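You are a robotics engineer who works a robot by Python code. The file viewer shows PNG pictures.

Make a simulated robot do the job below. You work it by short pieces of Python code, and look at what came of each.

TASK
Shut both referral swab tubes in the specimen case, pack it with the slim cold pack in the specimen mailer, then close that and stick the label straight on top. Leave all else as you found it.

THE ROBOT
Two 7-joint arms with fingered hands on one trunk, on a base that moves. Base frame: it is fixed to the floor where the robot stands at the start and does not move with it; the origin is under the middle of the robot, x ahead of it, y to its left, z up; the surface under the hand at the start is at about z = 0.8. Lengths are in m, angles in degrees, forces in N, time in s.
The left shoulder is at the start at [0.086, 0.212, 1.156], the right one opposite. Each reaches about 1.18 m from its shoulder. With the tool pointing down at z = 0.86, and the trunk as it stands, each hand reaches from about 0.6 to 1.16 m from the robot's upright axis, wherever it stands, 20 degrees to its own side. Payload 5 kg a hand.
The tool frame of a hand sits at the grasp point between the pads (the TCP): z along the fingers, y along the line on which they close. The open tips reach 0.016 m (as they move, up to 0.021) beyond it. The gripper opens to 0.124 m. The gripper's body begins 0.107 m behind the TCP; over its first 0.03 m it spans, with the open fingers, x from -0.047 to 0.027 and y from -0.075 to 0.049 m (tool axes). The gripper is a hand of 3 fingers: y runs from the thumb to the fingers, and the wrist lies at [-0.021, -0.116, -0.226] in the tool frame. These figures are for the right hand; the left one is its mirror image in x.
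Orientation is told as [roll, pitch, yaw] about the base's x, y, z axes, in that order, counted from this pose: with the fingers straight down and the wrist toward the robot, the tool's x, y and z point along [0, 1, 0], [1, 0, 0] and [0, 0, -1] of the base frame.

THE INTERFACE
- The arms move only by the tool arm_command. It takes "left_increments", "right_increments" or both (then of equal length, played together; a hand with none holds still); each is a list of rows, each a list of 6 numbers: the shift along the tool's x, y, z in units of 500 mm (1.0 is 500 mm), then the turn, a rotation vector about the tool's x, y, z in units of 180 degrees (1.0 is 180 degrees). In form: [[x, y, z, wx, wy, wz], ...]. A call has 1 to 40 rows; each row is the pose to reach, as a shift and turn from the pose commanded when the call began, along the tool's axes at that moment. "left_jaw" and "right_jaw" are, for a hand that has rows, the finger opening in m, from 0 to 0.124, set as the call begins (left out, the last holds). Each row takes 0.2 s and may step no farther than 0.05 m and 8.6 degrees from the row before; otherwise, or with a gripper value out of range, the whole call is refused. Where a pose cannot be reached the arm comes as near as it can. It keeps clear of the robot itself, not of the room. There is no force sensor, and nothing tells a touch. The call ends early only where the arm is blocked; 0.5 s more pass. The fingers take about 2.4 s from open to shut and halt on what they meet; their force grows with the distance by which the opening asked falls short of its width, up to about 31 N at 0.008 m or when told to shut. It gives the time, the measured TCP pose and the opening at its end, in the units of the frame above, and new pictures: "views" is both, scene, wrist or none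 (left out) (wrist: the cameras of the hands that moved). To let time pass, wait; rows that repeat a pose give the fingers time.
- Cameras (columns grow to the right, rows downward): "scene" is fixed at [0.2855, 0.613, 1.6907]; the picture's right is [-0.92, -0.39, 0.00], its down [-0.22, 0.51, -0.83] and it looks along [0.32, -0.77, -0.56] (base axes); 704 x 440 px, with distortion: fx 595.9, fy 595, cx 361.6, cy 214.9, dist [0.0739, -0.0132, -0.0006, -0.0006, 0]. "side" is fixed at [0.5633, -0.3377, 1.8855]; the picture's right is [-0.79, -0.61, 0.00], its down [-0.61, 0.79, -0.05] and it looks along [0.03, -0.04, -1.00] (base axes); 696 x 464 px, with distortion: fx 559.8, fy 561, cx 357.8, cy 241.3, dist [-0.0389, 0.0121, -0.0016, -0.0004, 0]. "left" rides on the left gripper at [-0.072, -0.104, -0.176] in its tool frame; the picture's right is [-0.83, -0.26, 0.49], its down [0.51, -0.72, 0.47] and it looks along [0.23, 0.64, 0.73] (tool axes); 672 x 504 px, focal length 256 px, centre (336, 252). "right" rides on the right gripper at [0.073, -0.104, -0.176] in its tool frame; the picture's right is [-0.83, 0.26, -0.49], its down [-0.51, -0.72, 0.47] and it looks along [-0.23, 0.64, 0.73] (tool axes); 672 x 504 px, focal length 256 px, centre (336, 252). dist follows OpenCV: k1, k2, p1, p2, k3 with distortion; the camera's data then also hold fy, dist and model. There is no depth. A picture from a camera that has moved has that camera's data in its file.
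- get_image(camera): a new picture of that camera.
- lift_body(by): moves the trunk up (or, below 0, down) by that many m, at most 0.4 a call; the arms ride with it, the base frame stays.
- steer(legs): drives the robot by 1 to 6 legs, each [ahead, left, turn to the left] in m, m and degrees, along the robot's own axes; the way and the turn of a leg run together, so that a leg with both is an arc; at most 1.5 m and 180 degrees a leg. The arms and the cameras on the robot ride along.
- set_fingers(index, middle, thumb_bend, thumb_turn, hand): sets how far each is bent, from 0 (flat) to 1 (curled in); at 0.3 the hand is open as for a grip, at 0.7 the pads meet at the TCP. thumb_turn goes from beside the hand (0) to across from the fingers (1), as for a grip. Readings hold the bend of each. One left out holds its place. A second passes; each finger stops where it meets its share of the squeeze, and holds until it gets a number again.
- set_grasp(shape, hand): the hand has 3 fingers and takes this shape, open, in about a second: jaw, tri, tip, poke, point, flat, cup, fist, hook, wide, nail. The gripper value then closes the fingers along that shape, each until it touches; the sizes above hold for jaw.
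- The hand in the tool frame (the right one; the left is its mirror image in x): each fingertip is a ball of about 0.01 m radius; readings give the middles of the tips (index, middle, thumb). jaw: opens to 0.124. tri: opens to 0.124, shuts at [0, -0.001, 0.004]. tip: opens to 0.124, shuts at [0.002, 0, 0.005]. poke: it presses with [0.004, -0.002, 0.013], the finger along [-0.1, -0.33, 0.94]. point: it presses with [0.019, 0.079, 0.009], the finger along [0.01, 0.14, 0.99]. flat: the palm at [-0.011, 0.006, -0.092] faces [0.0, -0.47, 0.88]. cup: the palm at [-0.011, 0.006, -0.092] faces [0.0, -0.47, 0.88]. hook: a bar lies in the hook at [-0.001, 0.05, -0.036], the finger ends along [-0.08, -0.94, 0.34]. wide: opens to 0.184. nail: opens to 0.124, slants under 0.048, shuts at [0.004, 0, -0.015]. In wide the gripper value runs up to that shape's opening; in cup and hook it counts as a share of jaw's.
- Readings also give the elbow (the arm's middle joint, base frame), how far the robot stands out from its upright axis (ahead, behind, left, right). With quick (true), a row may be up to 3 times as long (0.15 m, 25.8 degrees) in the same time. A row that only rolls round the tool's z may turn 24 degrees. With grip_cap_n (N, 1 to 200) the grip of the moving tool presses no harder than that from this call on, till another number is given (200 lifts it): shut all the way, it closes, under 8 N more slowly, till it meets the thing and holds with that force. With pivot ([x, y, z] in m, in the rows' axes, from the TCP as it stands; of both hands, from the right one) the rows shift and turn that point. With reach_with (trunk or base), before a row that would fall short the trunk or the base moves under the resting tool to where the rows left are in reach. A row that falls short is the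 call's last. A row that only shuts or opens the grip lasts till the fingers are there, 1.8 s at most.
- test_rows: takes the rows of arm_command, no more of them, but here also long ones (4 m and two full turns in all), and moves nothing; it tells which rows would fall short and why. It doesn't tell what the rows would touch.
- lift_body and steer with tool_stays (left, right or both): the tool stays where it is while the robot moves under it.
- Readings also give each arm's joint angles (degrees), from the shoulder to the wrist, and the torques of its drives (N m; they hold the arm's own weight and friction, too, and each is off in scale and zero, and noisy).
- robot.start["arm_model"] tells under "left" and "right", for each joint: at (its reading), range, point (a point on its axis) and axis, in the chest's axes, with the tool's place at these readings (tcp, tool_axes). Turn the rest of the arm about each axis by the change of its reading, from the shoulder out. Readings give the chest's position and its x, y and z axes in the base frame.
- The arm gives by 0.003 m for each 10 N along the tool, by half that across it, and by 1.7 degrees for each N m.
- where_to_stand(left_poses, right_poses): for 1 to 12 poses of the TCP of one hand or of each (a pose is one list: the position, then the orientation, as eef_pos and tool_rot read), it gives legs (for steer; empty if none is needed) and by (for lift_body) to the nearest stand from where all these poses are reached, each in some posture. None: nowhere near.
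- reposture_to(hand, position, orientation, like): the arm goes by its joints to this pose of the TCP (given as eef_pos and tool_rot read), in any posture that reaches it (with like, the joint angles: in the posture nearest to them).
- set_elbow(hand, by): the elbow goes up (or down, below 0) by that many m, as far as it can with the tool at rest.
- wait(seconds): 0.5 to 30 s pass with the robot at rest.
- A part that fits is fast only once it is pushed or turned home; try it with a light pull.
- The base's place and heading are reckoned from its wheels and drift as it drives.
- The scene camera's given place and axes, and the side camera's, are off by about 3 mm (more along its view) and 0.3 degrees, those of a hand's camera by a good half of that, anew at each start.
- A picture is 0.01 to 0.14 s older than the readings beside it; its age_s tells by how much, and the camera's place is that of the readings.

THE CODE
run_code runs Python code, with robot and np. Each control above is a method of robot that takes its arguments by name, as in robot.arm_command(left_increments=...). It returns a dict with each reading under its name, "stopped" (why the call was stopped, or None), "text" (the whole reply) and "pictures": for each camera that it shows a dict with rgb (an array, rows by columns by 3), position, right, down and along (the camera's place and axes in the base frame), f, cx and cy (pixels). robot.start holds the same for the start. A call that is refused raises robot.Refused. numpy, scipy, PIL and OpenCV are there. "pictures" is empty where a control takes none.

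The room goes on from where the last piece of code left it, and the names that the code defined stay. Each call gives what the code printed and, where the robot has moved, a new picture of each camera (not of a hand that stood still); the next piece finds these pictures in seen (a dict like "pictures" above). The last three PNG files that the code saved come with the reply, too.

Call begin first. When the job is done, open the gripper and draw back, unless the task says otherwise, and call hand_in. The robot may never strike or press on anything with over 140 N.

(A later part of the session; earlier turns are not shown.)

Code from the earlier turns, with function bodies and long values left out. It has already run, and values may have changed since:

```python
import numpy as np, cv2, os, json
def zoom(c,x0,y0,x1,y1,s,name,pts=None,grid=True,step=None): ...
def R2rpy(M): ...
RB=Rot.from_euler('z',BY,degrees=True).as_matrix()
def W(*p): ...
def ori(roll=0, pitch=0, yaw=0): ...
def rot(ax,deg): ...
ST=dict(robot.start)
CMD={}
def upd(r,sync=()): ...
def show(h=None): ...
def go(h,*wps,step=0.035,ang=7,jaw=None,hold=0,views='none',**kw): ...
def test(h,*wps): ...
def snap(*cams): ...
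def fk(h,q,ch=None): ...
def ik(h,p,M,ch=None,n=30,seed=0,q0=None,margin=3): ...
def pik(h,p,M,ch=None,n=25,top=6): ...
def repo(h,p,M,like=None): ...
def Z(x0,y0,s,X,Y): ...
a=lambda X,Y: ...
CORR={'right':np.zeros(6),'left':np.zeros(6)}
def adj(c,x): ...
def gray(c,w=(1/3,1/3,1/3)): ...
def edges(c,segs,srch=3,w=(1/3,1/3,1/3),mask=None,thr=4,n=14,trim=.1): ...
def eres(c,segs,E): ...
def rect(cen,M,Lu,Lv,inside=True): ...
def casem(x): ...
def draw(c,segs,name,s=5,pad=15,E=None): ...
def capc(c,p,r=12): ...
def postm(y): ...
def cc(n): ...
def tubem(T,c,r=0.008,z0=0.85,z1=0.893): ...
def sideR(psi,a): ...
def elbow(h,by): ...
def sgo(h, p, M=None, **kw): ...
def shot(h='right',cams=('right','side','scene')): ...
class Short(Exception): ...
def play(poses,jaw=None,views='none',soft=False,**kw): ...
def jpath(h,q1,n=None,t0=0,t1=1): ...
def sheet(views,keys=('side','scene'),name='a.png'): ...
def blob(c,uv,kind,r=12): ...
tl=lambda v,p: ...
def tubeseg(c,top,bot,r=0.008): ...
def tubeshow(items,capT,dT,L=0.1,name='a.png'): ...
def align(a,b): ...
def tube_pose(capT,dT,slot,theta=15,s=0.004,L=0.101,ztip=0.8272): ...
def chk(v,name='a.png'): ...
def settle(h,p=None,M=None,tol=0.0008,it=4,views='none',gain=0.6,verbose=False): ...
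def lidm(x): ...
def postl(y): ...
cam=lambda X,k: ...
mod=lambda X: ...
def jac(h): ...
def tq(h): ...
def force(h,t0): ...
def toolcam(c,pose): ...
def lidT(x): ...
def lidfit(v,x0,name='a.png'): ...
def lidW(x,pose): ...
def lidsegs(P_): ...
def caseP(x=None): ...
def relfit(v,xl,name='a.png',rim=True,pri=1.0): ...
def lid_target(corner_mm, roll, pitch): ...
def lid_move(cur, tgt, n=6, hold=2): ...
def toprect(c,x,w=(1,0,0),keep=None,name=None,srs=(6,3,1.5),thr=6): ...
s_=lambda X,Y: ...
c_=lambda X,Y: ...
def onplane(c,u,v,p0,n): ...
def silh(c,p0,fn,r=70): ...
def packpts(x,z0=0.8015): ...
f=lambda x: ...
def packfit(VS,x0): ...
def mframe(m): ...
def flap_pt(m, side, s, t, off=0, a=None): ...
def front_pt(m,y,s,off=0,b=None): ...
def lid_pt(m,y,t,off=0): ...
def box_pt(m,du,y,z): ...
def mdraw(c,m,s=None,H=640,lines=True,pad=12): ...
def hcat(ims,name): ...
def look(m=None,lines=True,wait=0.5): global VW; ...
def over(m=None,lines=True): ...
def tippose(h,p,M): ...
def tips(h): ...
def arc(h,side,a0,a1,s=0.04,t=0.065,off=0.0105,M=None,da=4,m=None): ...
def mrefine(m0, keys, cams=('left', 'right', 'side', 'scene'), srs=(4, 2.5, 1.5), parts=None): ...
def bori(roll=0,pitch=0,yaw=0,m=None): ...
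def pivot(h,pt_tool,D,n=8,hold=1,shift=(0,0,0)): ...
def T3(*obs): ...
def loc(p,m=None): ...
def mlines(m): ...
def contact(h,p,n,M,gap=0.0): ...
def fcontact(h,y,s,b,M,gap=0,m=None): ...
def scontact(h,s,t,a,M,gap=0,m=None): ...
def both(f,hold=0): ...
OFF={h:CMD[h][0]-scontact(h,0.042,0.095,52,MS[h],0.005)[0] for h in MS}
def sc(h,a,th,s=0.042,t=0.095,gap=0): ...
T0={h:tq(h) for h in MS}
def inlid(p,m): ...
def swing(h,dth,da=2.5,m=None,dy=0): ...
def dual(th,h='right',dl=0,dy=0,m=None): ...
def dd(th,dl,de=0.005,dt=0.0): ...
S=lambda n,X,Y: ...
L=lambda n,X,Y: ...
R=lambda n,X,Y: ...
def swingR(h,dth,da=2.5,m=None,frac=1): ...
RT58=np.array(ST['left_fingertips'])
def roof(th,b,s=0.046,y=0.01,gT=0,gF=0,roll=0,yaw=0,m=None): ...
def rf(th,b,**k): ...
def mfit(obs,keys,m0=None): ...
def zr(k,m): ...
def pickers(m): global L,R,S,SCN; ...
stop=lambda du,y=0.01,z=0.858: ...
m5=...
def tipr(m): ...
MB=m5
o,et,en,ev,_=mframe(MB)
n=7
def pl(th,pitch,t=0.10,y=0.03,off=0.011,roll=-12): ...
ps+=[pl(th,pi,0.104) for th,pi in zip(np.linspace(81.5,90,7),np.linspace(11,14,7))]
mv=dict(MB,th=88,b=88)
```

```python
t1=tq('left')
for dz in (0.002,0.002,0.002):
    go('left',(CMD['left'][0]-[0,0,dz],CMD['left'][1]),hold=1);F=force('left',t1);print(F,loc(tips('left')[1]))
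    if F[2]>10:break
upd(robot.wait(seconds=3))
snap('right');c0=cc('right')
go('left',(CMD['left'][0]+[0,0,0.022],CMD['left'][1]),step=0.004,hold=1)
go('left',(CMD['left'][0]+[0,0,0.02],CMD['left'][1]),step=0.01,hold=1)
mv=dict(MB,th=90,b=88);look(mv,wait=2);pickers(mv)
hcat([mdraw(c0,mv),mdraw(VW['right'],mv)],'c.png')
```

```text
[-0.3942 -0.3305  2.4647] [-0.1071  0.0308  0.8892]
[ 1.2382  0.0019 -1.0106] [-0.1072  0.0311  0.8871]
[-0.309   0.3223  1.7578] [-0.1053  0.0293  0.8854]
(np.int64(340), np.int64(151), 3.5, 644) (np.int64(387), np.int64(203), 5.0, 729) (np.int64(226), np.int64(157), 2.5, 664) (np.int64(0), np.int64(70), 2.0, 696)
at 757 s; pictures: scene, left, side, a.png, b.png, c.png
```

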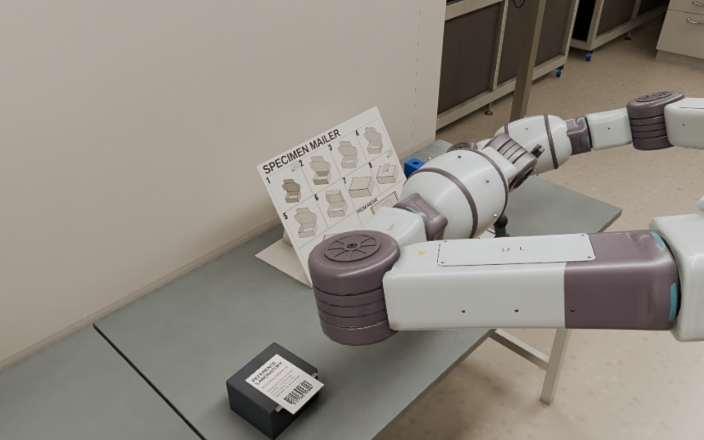

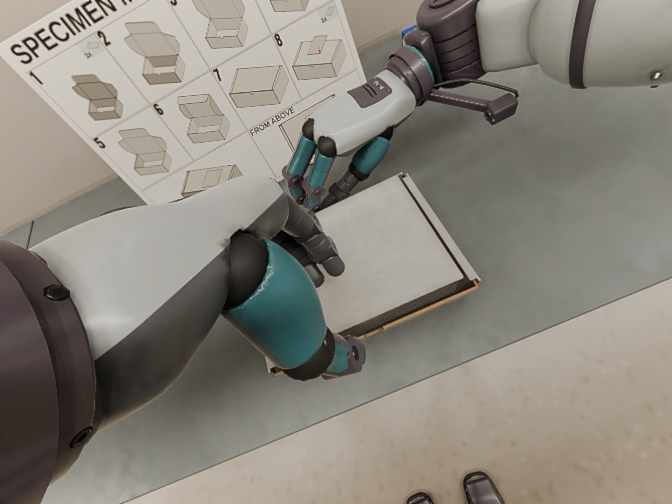

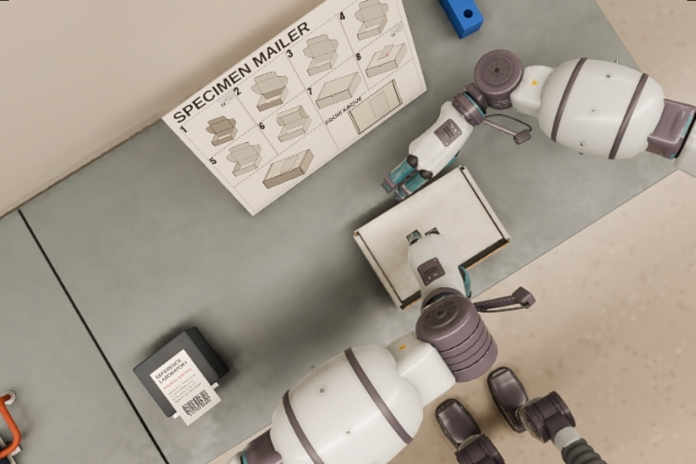

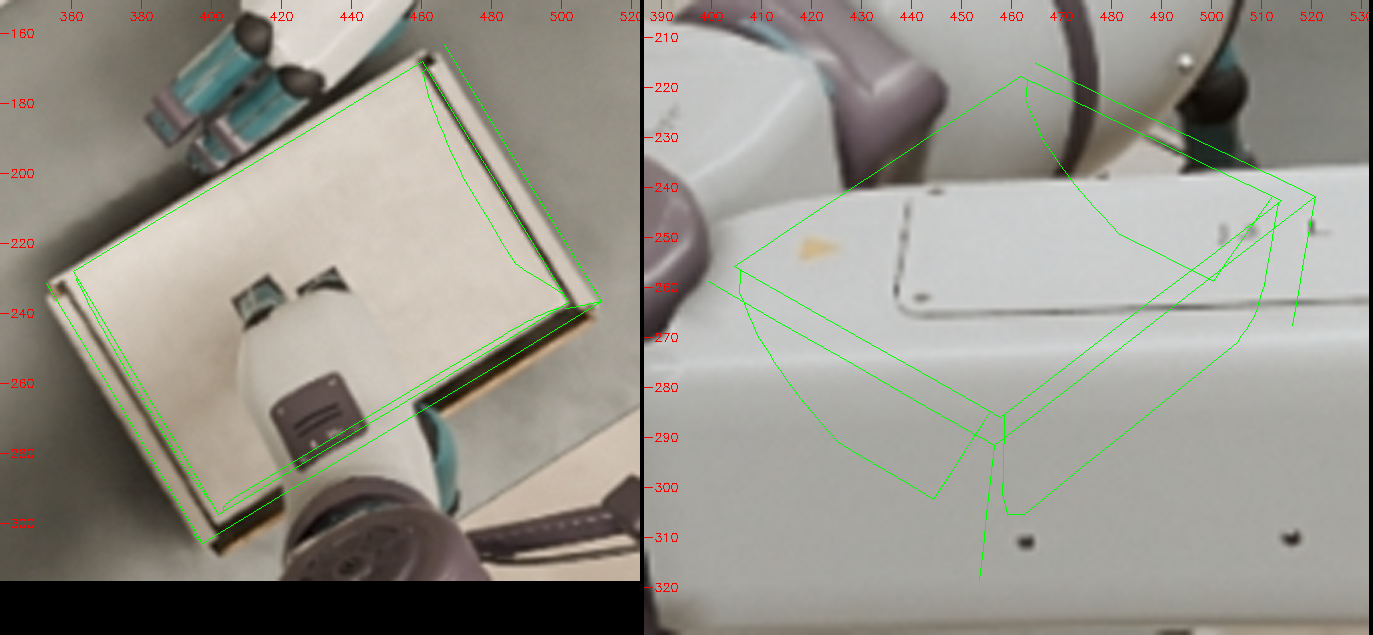

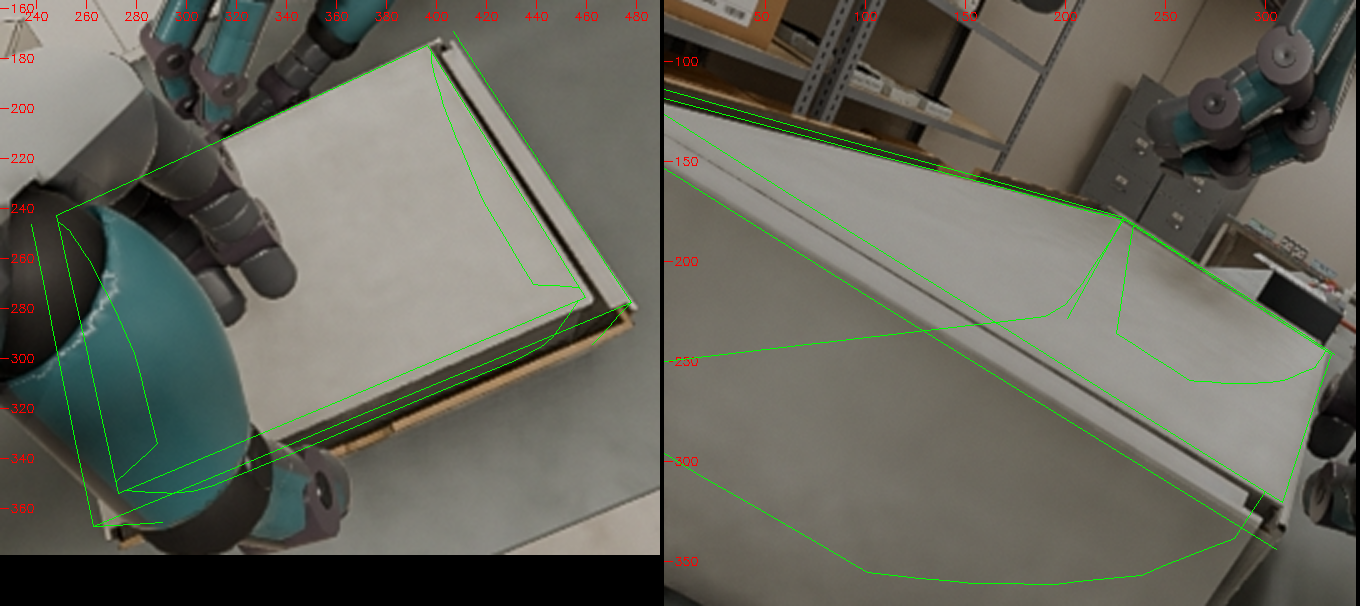

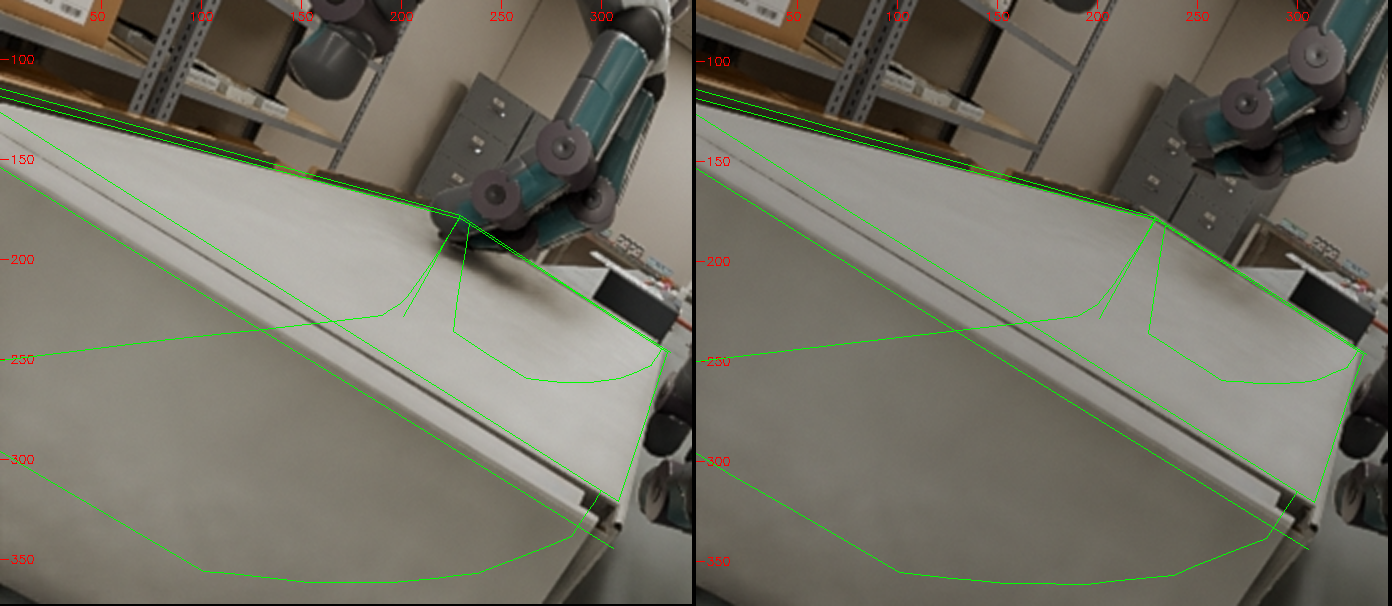

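```python
MB.update(th=91,b=87)
m5=mfit([L('lR',594,301),L('FR',638,306),L('RR',449,38),L('FL',107,538),S('RL',45,296),S('RR',437,49),S('FL',203,548),S('FR',595,301),S('lL',217,523),S('lR',570,300),R('RR',1279,546)],['u','v','yaw'],MB)
MB=m5
Mz=mframe(MB)[4];eu=Mz[:,0]
print(loc(tips('right')[0]))
M=Mz@rot('y',-28)@ori(-12)
th_=lambda du,z,y=0.032:(box_pt(MB,du,y,z)-M@RT58[2]+OFF['left'],M)
go('left',th_(-0.19,0.925),th_(-0.182,0.866),step=0.015,hold=1)
go('right',(CMD['right'][0]-0.002*eu,CMD['right'][1]),hold=1)
go('left',th_(-0.174,0.866),step=0.004,hold=1);t1=tq('left')
for du in (-0.170,-0.166,-0.163,-0.160):
    go('left',th_(du,0.866),hold=1);F=force('left',t1);print(du,F,loc(tips('left')[2]))
    if F[0]<-10:break
look(MB,lines=False)
```

```text
{'u': 0.7037, 'v': -0.2499, 'yaw': 0.7011, 'th': 91, 'aL': 89, 'aR': 89, 'b': 87, 'fw': 0.0679, 'wd': 0.1576} [-3. -1. -1. -2.  0. -2. -3.  0.  1. -1.  1. -1.  2.  1.  2. -0.  2. -1. -0.  1. -0. -1.]
[0.019  0.0085 0.8569]
-0.17 [-4.8908  2.9206  2.8676] [-0.1712  0.0318  0.8668]
-0.166 [-3.6701  1.5367  1.4736] [-0.1698  0.0319  0.8652]
-0.163 [-7.321   1.4331  1.8695] [-0.1662  0.0327  0.8638]
-0.16 [-6.8438  2.2286 -0.0451] [-0.1623  0.0327  0.8644]
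at 765 s; pictures: scene, left, side, a.png, b.png
```

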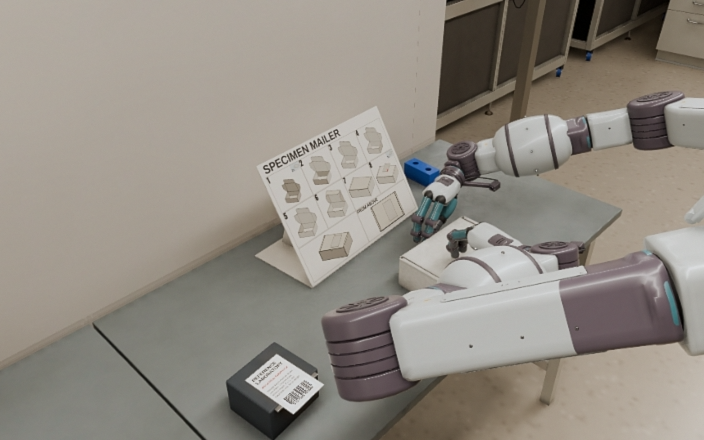

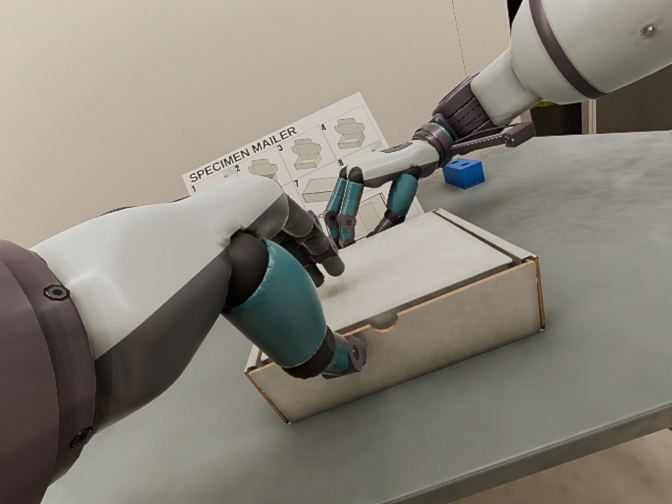

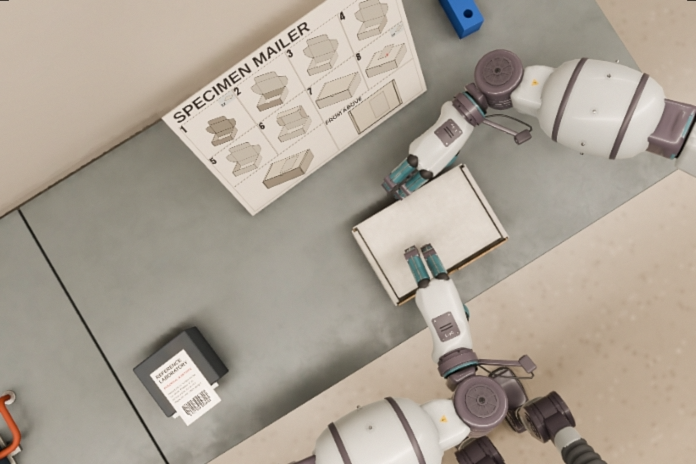

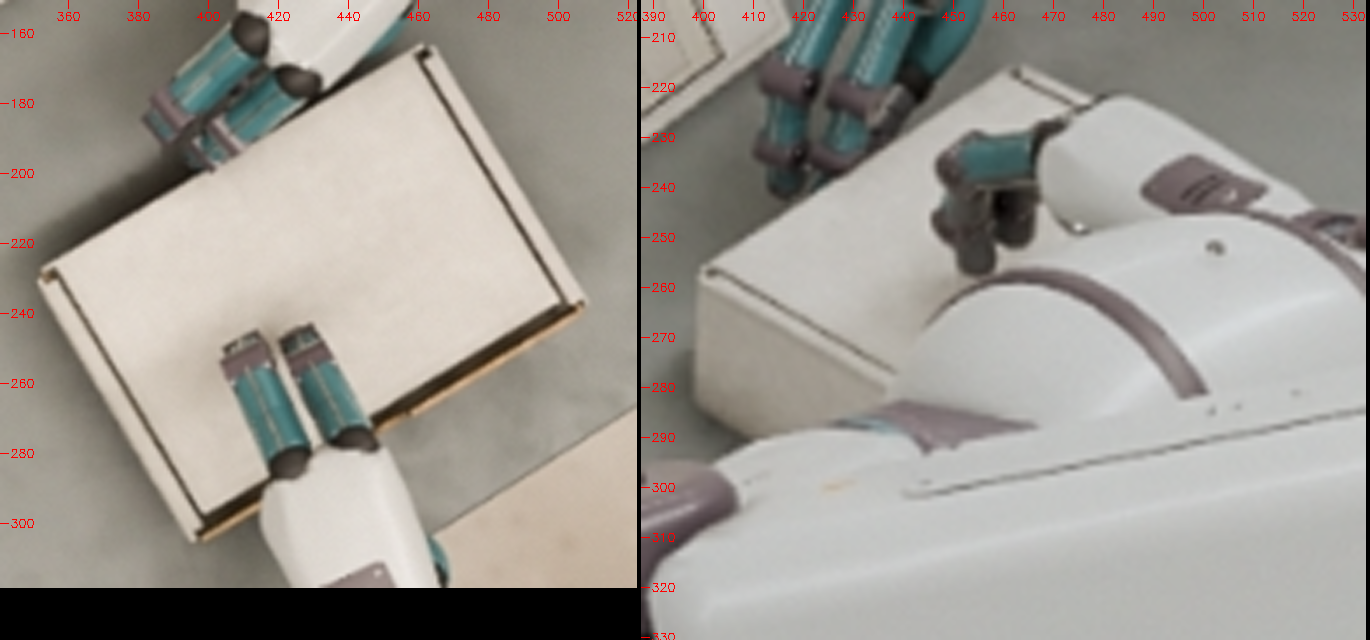

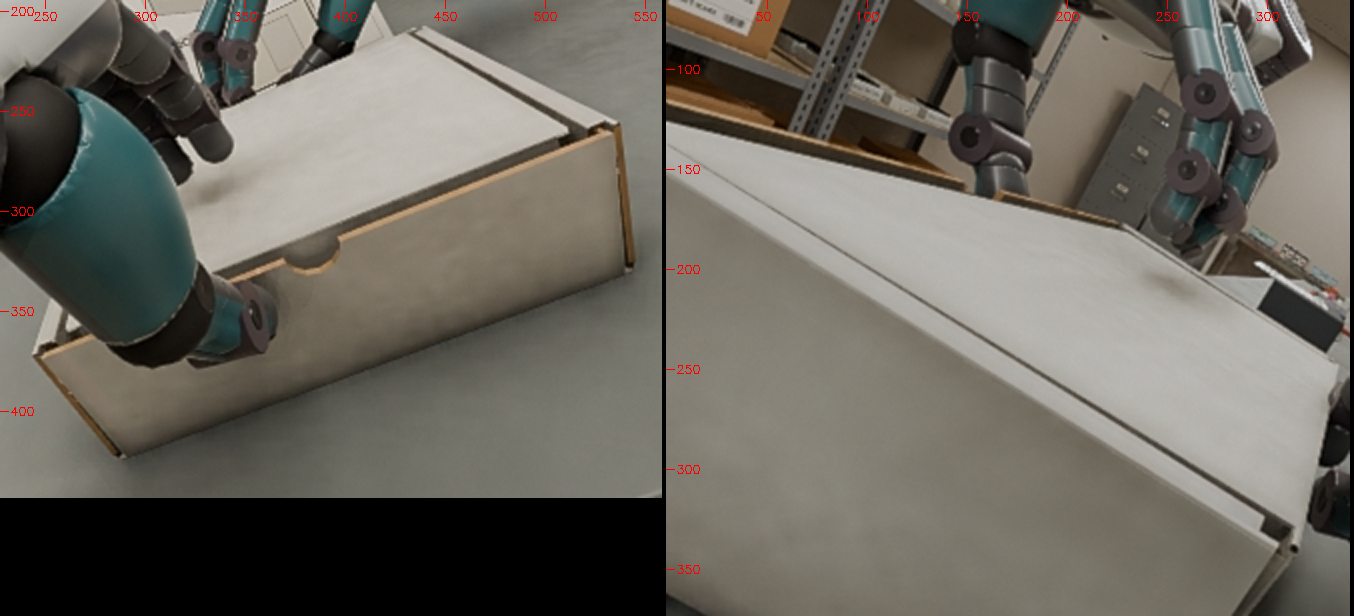

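```python
for du in (-0.158,-0.156):
    go('left',th_(du,0.866),hold=1);F=force('left',t1);print(du,F,loc(tips('left')[2]))
    if F[0]<-14:break
upd(robot.wait(seconds=2));snap('left','side');c0=cc('left');c1=cc('side')
go('left',th_(-0.18,0.867),step=0.005,hold=1)
look(MB,lines=False,wait=2)
hcat([zoom(c1,345,155,520,315,3.5,None),zoom(c0,480,220,560,350,4,None)],'c.png')
```

```text
-0.158 [-12.0568   3.1476   2.6692] [-0.1611  0.0328  0.8648]
-0.156 [-10.0455   2.8817  -0.1731] [-0.1579  0.0332  0.8657]
at 772 s; pictures: scene, left, side, a.png, b.png, c.png
```

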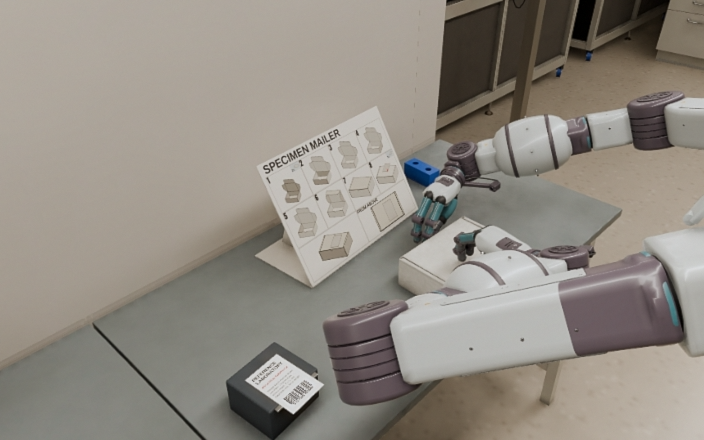

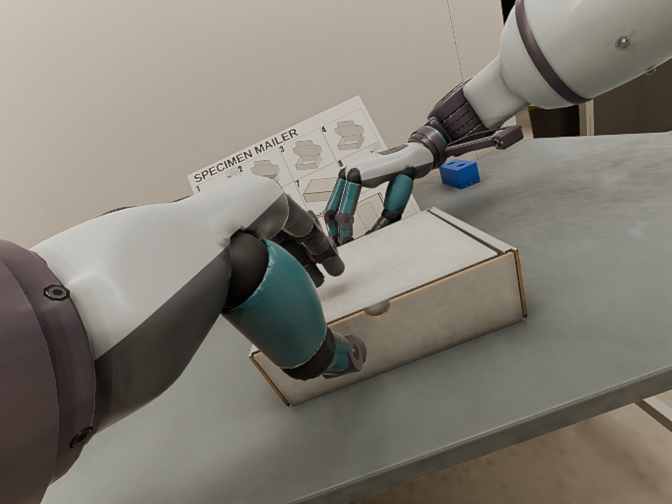

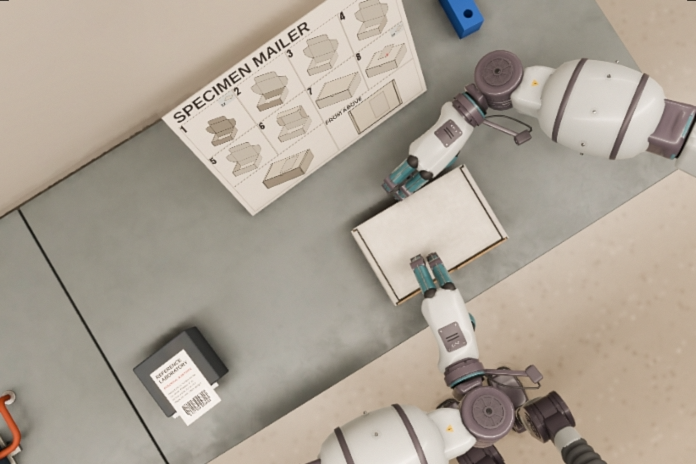

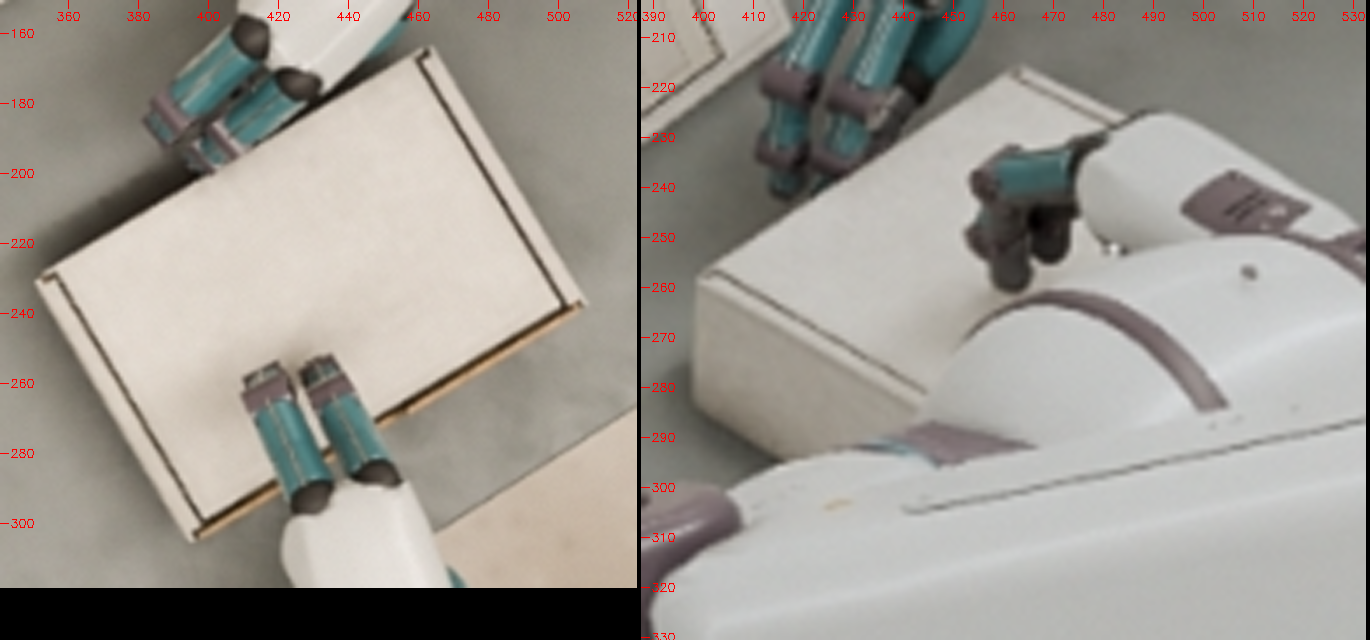

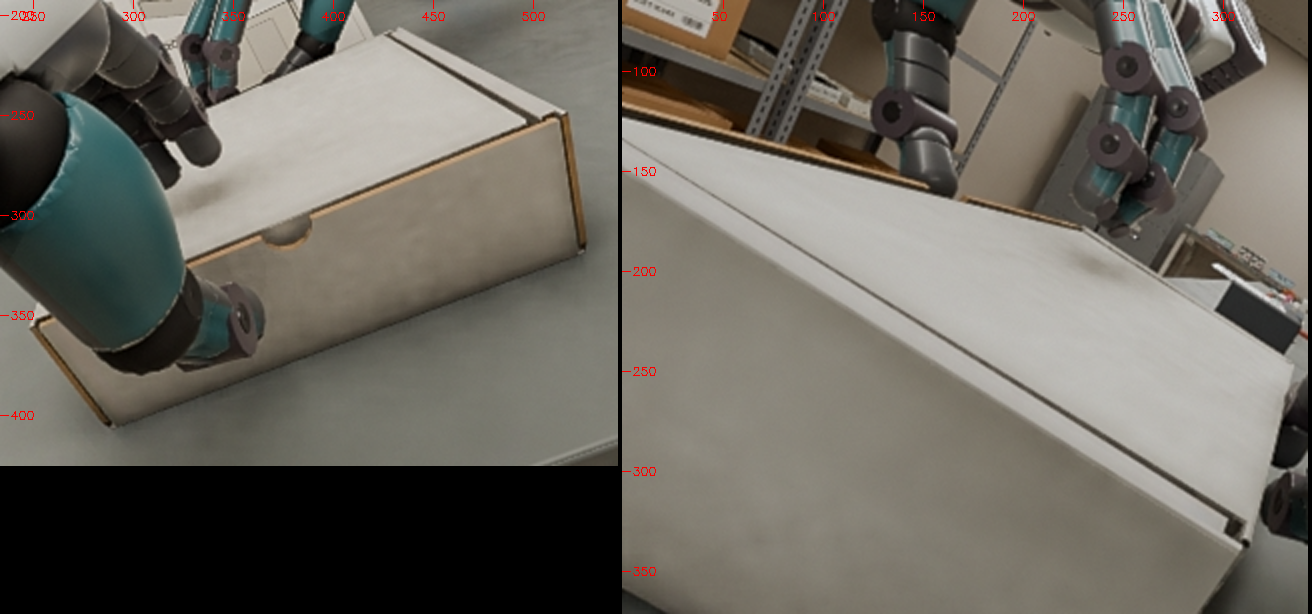

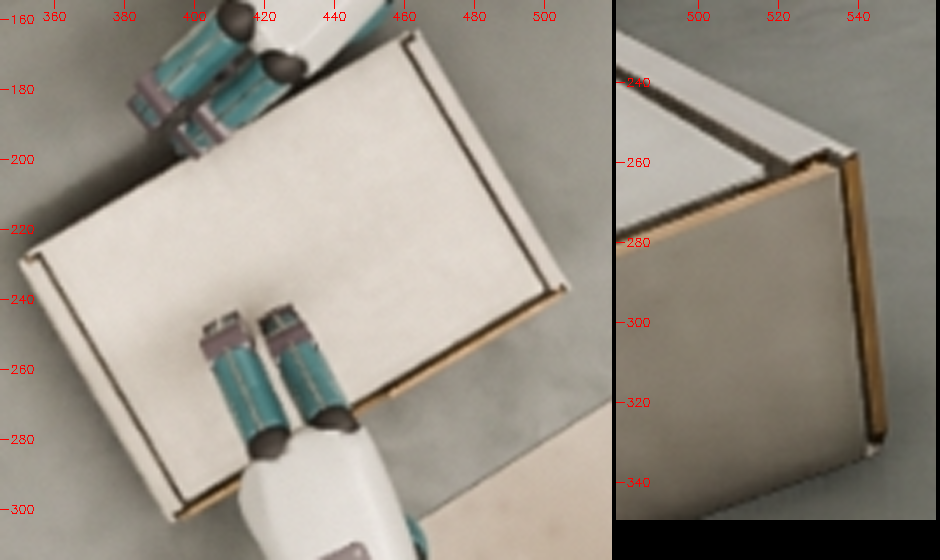

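```python
go('left',th_(-0.185,0.90),th_(-0.18,0.96,0.06),step=0.02)
pr,Mr=CMD['right']
go('right',(pr+0.02*eu,Mr),(pr+0.02*eu+[0,-0.03,0.06],Mr),(np.array([0.68,-0.46,0.98]),Mr),step=0.025)
w=[(np.array([0.60,-0.05,1.02]),ori(-15,-15)),(np.array([0.60,0.18,1.04]),ori(-15,-10)),(np.array([0.60,0.36,0.99]),ori(-15,-10))]
r=test('left',*w)
if 'every row' in r['text']: go('left',*w,jaw=0.124,step=0.04,hold=2)
show('left');show('right')
look(MB,lines=False)
hcat([zoom(VW['side'],125,320,240,435,6,None),zoom(VW['scene'],215,335,335,440,6,None)],'c.png')
```

```text
left hand would fall short: row 1 (row 1: joint 4 at its end (1 is at the shoulder); short by 0.076 m and 6.0 degrees; another posture of the arm reaches the last pose; with reach_with the robot looks for a place from which the rows are in reach)
left fingertips at the last pose, as now bent (base frame): [[0.723, 0.098, 0.995], [0.733, 0.118, 0.989], [0.655, 0.133, 0.981]]
left p [ 0.5573 -0.1908  0.9819] rpy [-11.9 -27.9   0.3] err [ 1.3 -0.7  0.8] open 0.0575 q [96.0, 46.3, -102.9, 143.7, -3.3, -87.8, 106.0] elb [0.4  0.31 1.17]
right p [ 0.6757 -0.4584  0.9811] rpy [ -0.1 -40.   99.7] err [-4.3  1.6  1.1] open 0.004 q [94.3, 58.2, -87.3, 80.5, -17.3, 74.0, 78.3] elb [ 0.33 -0.82  1.2 ]
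at 777 s; pictures: scene, right, left, side, a.png, b.png, c.png
```

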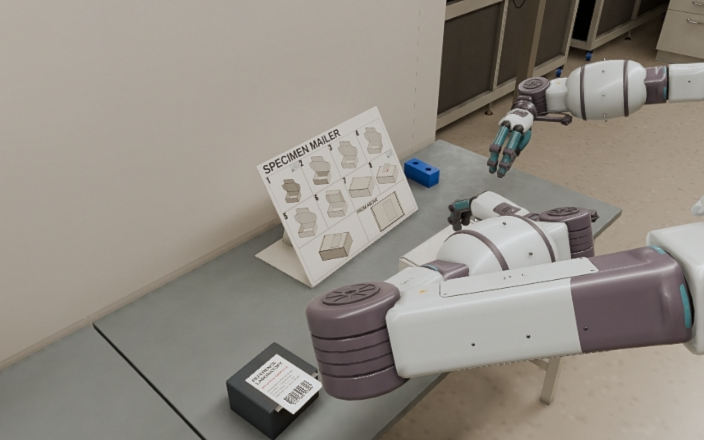

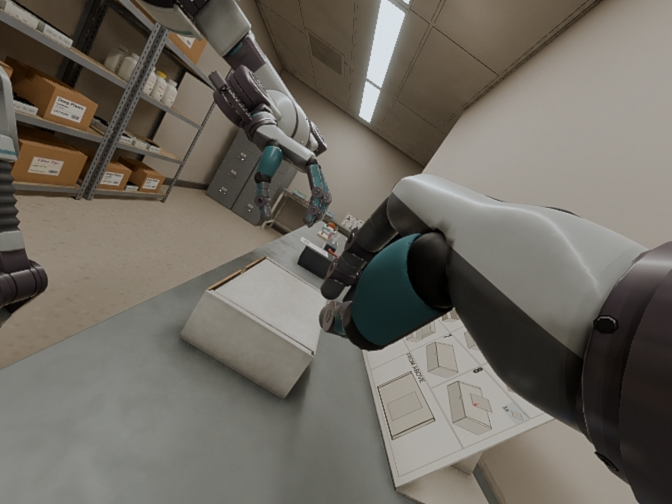

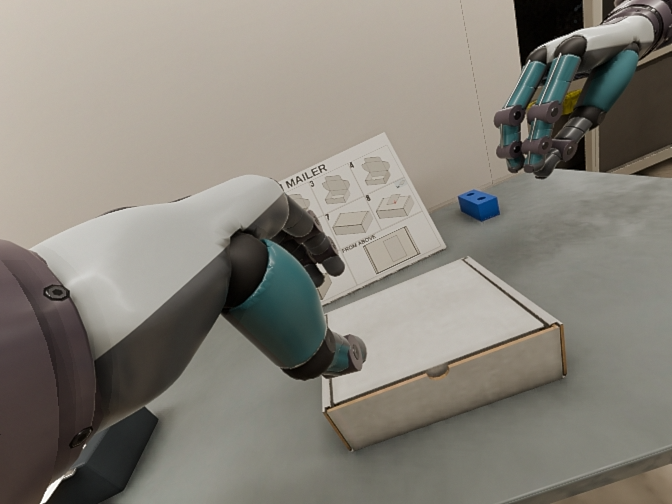

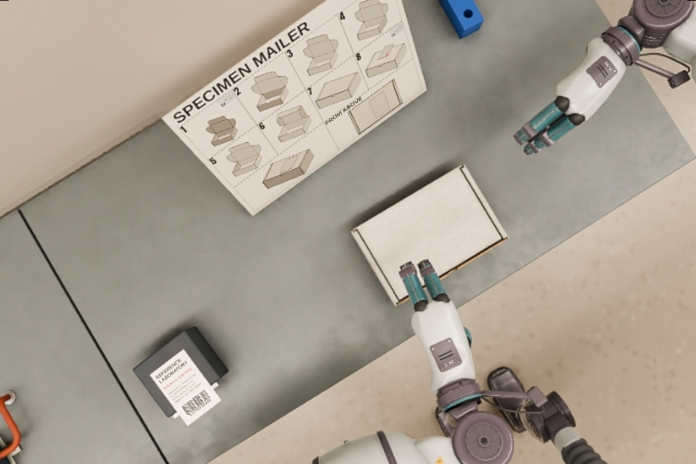

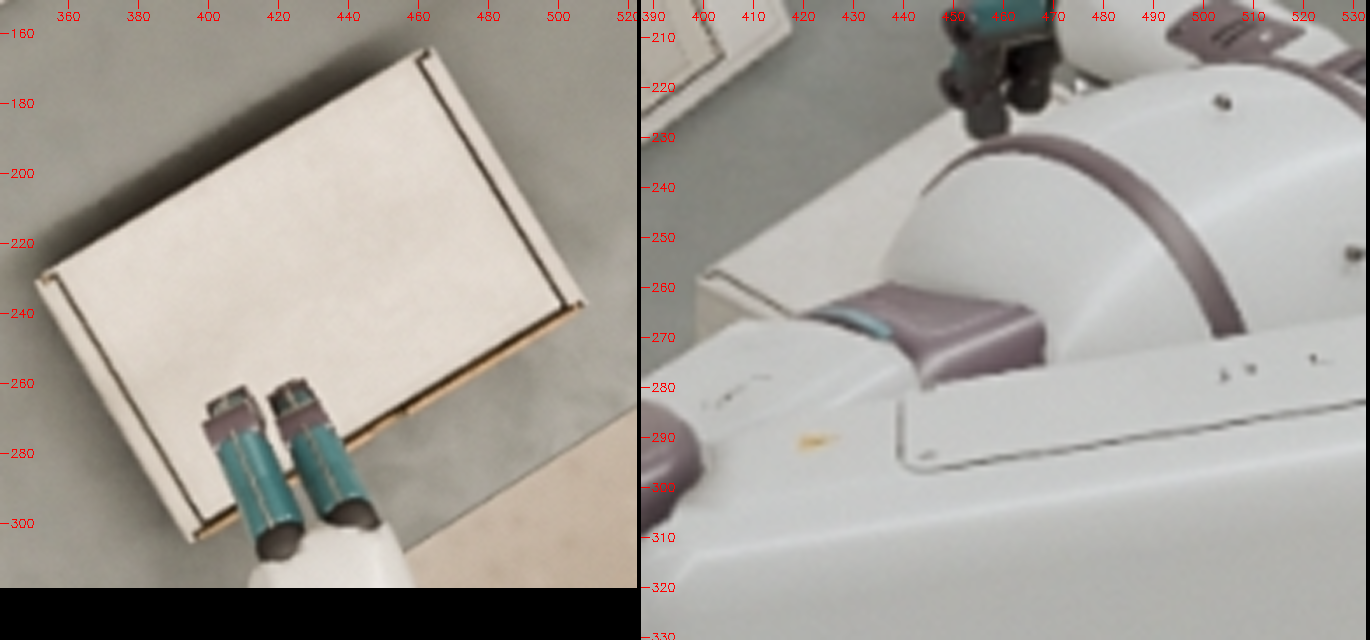

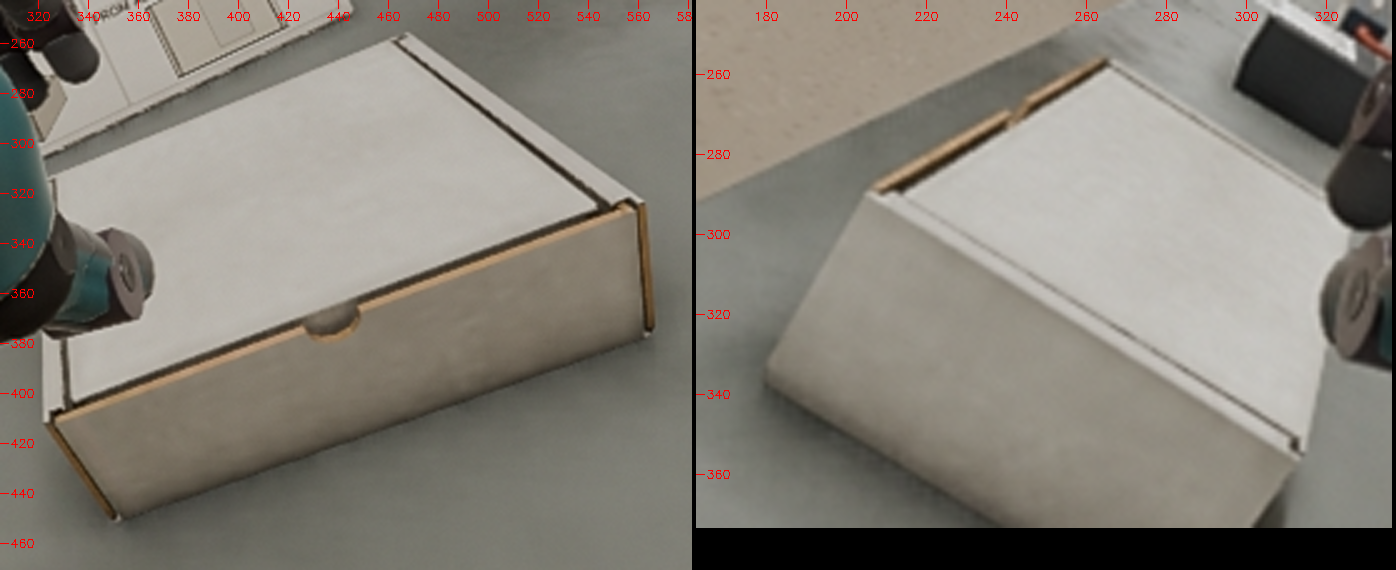

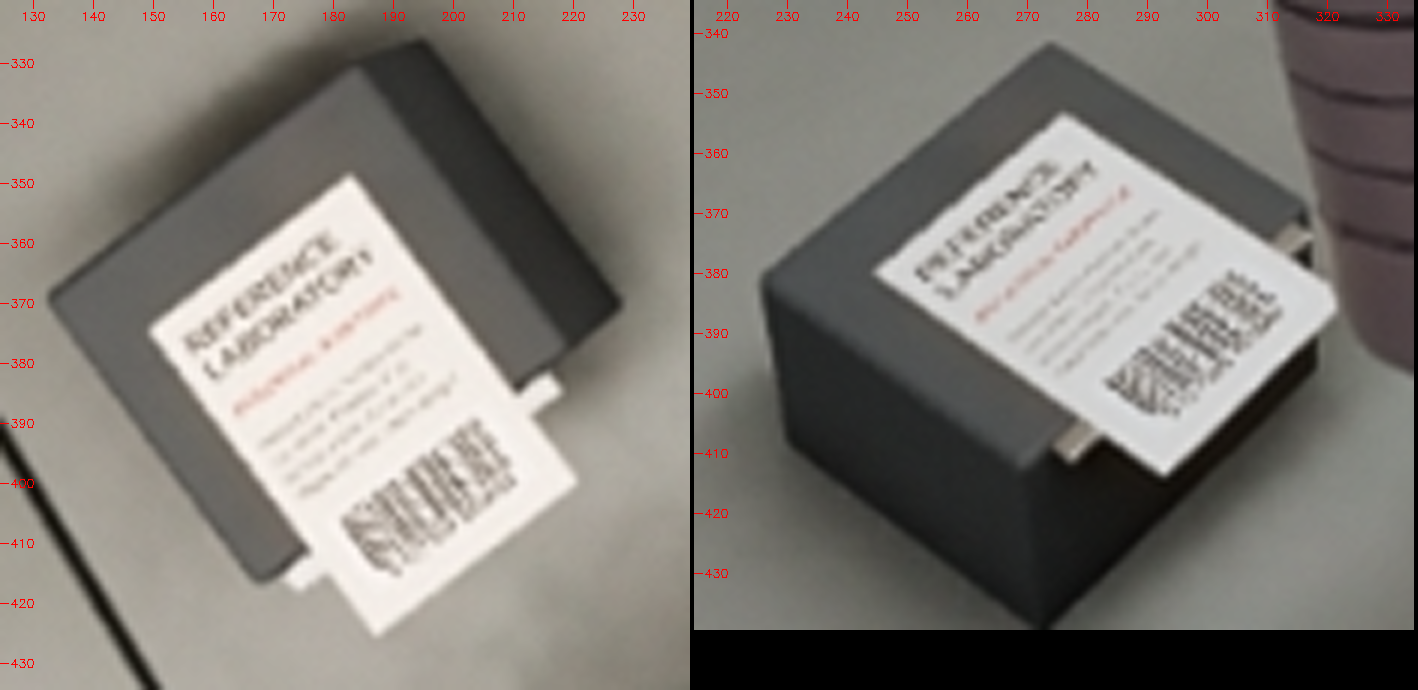

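```python
print(CORR)
print({k:v for k,v in ST.items() if k not in('text','pictures') and not k.startswith(('left','right'))})
def wp(p,M): return [float(x) for x in W(p)]+[float(x) for x in R2rpy(RB@M)]
r=robot.where_to_stand(left_poses=[wp([0.585,0.27,0.877],ori(0,-80,5)),wp([0.54,0.265,0.877],ori(0,-80,5)),wp([0.585,-0.25,0.92],ori(0,-60,0)),wp([0.585,0,1.0],ori(0,-70,0))],right_poses=[wp([0.68,-0.25,0.89],ori(20,0,45))])
print(r['text'])
```

```text
{'right': array([-1.1558,  0.6424, -2.7747, -0.1974,  0.0089, -0.1234]), 'left': array([-0.0304,  0.896 , -1.2038, -0.0641,  0.1791,  0.0307]), 'side': array([-2.8984, -0.2207, -5.3889, -0.1152, -0.3253,  0.0277]), 'scene': array([-1.475 ,  0.9471, -2.3453,  0.0371, -0.1567,  0.0627])}
{'stopped': None, 'clock': 777.1, 'trunk travel left (down, up)': [-0.474, 0.09], 'robot x, y, heading': [-0.0773, -0.2091, -20.7], 'stands out': [0.79, 0.26, 0.617, 0.676], 'chest position': [-0.0403, -0.2203, 1.2928], 'chest axes': [[0.8605, -0.3278, -0.39], [0.3561, 0.9345, 0.0001], [0.3644, -0.139, 0.9208]], 'arm_model': {'left': {'at': [84.76, 6.16, -32.72, 99.63, 13.97, -108.81, 35.37], 'range': [[-66.0, 170.0], [-23.0, 147.0], [-147.0, 147.0], [2.0, 144.0], [-164.0, 164.0], [-115.0, 115.0], [-172.0, 172.0]], 'point': [[0.02, 0.1279, 0.0], [0.02, 0.2117, 0.0], [0.1621, 0.2271, -0.013], [0.4985, 0.2438, -0.0135], [0.5297, 0.1669, 0.1064], [0.5198, 0.0024, 0.3574], [0.5714, 0.0024, 0.3382]], 'axis': [[0.0, -1.0, 0.0], [0.0913, 0.0, 0.9958], [-0.9901, -0.1073, 0.0908], [0.0406, -0.8364, -0.5465], [0.0329, 0.5478, -0.8359], [-0.2017, -0.8156, -0.5424], [-0.9372, -0.0001, 0.3487]], 'slides': [False, False, False, False, False, False, False], 'tcp': [0.7388, -0.0189, 0.2298], 'tool_axes': [[-0.0002, 1.0, -0.0001], [0.8425, 0.0002, 0.5387],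 [0.5387, 0.0, -0.8425]]}, 'right': {'at': [43.32, 146.51, -51.93, 134.62, 33.94, 4.57, 87.16], 'range': [[-66.0, 170.0], [-23.0, 147.0], [-147.0, 147.0], [2.0, 144.0], [-164.0, 164.0], [-115.0, 115.0], [-172.0, 172.0]], 'point': [[0.02, -0.128, 0.0], [0.02, -0.2117, 0.0], [-0.0621, -0.2909, 0.0871], [-0.2269, -0.4993, 0.2941], [-0.0908, -0.5413, 0.2628], [0.1895, -0.5652, 0.1577], [0.241, -0.5652, 0.1386]], 'axis': [[0.0, -1.0, 0.0], [-0.7275, 0.0, -0.6861], [-0.5722, -0.5519, 0.6067], [0.3392, 0.5142, 0.7877], [0.9334, -0.0797, -0.3499], [0.3468, -0.0502, 0.9366], [0.9378, -0.0002, -0.3473]], 'slides': [False, False, False, False, False, False, False], 'tcp': [0.4087, -0.5439, 0.0305], 'tool_axes': [[0.0004, 1.0, 0.0005], [0.8417, -0.0006, 0.5399], [0.5399, 0.0002, -0.8417]]}}}
legs: []
by: 0.0
at 777 s; pictures: scene, side
```

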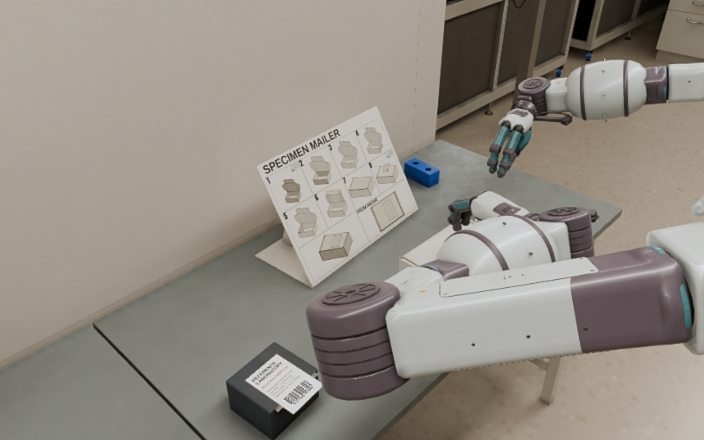

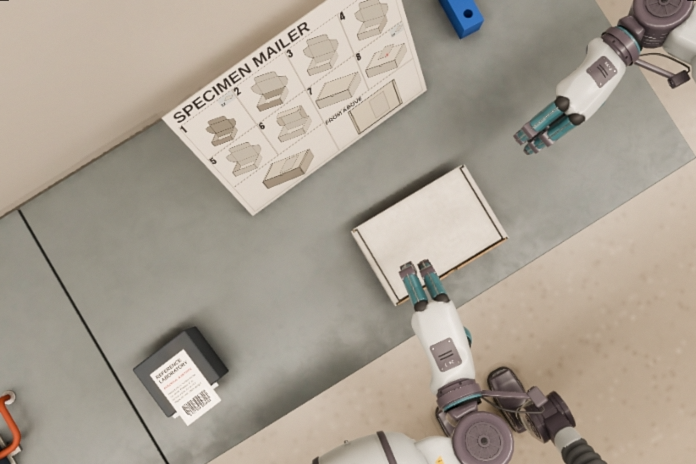

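```python
ch0=None
import itertools
def shifted(du,dv,dz=0):
    return np.array([du,dv,dz])
for du,dv,dz in [(-0.15,0,0),(-0.25,0,0),(-0.25,0,-0.1),(-0.25,-0.1,0)]:
    print('shift',du,dv,dz)
    for h,p,M in [('left',[0.585,0.27,0.877],ori(0,-80,5)),('left',[0.585,0,0.96],ori(0,-70,0)),('left',[0.585,-0.25,0.92],ori(0,-65,0)),('right',[0.67,-0.25,0.89],ori(0,-20,70))]:
        print(' ',h,p);pik(h,np.array(p)-[du,dv,dz],M,n=12,top=2)
```

```text
shift -0.15 0 0
  left [0.585, 0.27, 0.877]
   [  84.   64. -117.   89.  108.   87.  -25.] margin 28 elb [0.26 0.41 1.16]
   [ 25.   4.  30.  89. -41.  34.  50.] margin 27 elb [0.11 0.04 0.81]
  left [0.585, 0, 0.96]
   [ 78.  57. -96. 115. -60. -76. 119.] margin 29 elb [0.29 0.37 1.12]
   [  18.    7.   -2.  115.  131.    6. -125.] margin 29 elb [0.06 0.05 0.81]
  left [0.585, -0.25, 0.92]
   [ 30.   9. -38. 107. -76. -40.  78.] margin 32 elb [0.15 0.05 0.82]
   [ 73.  29. -92. 107. 127.  84. -79.] margin 31 elb [0.39 0.19 1.  ]
  right [0.67, -0.25, 0.89]
   [ 90.  38. -80.  80. 115. -36. -52.] margin 49 elb [ 0.43 -0.7   1.13]
   [ 63.  22. -30.  80.  77. -66. -48.] margin 45 elb [ 0.38 -0.59  0.96]
shift -0.25 0 0
  left [0.585, 0.27, 0.877]
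   [ 36.   8.  25.  76. -34.  33.  41.] margin 31 elb [0.2  0.08 0.83]
   [  36.    7.   26.   76.  143.  -34. -137.] margin 21 elb [0.2  0.07 0.83]
  left [0.585, 0, 0.96]
   [ 75.  51. -85. 102. -59. -65. 121.] margin 42 elb [0.32 0.34 1.09]
   [ 44.  39. -40. 102. -71. -40. 107.] margin 42 elb [0.22 0.28 0.93]
  left [0.585, -0.25, 0.92]
   [ 76.  26. -88.  94. -51. -74. 105.] margin 41 elb [0.41 0.17 1.02]
   [ 76.  26. -88.  94. 129.  74. -75.] margin 35 elb [0.41 0.17 1.02]
  right [0.67, -0.25, 0.89]
   [100.  27. -95.  56. -37.  40. 106.] margin 50 elb [ 0.49 -0.62  1.18]
   [ 87.  25. -65.  56. -69.  51. 118.] margin 48 elb [ 0.47 -0.6   1.1 ]
shift -0.25 0 -0.1
  left [0.585, 0.27, 0.877]
   [ 33.  16.  17.  88. -26.  19.  42.] margin 39 elb [0.18 0.13 0.84]
   [  35.   11.   22.   88.  138.  -22. -126.] margin 26 elb [0.19 0.1  0.84]
  left [0.585, 0, 0.96]
   [ 90.  55. -94. 110. -48. -67. 117.] margin 34 elb [0.34 0.36 1.16]
   [ 36.  18. -11. 110. -37. -20.  53.] margin 34 elb [0.2  0.14 0.85]
  left [0.585, -0.25, 0.92]
   [ 75.  27. -77. 103. -46. -71.  93.] margin 41 elb [0.41 0.18 1.02]
   [ 44.   6. -34. 103. -59. -40.  64.] margin 29 elb [0.26 0.02 0.85]
  right [0.67, -0.25, 0.89]
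   [ 94.  28. -68.  62. -68.  52. 126.] margin 46 elb [ 0.48 -0.63  1.15]
   [ 78.  15. -28.  62.  78. -72. -52.] margin 38 elb [ 0.46 -0.54  1.05]
shift -0.25 -0.1 0
  left [0.585, 0.27, 0.877]
   [35. 27. 10. 66.  1. 35. 25.] margin 50 elb [0.18 0.21 0.88]
   [ 42.  12.  35.  66. -45.  42.  51.] margin 35 elb [0.24 0.11 0.86]
  left [0.585, 0, 0.96]
   [ 59.  56. -64. 100. -68. -51. 126.] margin 44 elb [0.24 0.37 1.06]
   [ 45.  50. -42. 100. -73. -41. 121.] margin 44 elb [0.21 0.34 0.99]
  left [0.585, -0.25, 0.92]
   [ 74.  36. -86.  99. -53. -70. 109.] margin 45 elb [0.38 0.25 1.03]
   [ 40.  19. -36.  99. -69. -37.  87.] margin 42 elb [0.22 0.13 0.85]
  right [0.67, -0.25, 0.89]
   [ 88.  18. -67.  54. -73.  46. 123.] margin 41 elb [ 0.49 -0.54  1.1 ]
   [ 108.   17. -113.   54.  -15.   32.   99.] margin 34 elb [ 0.52 -0.54  1.23]
at 777 s; pictures: none, as the robot has not moved
```

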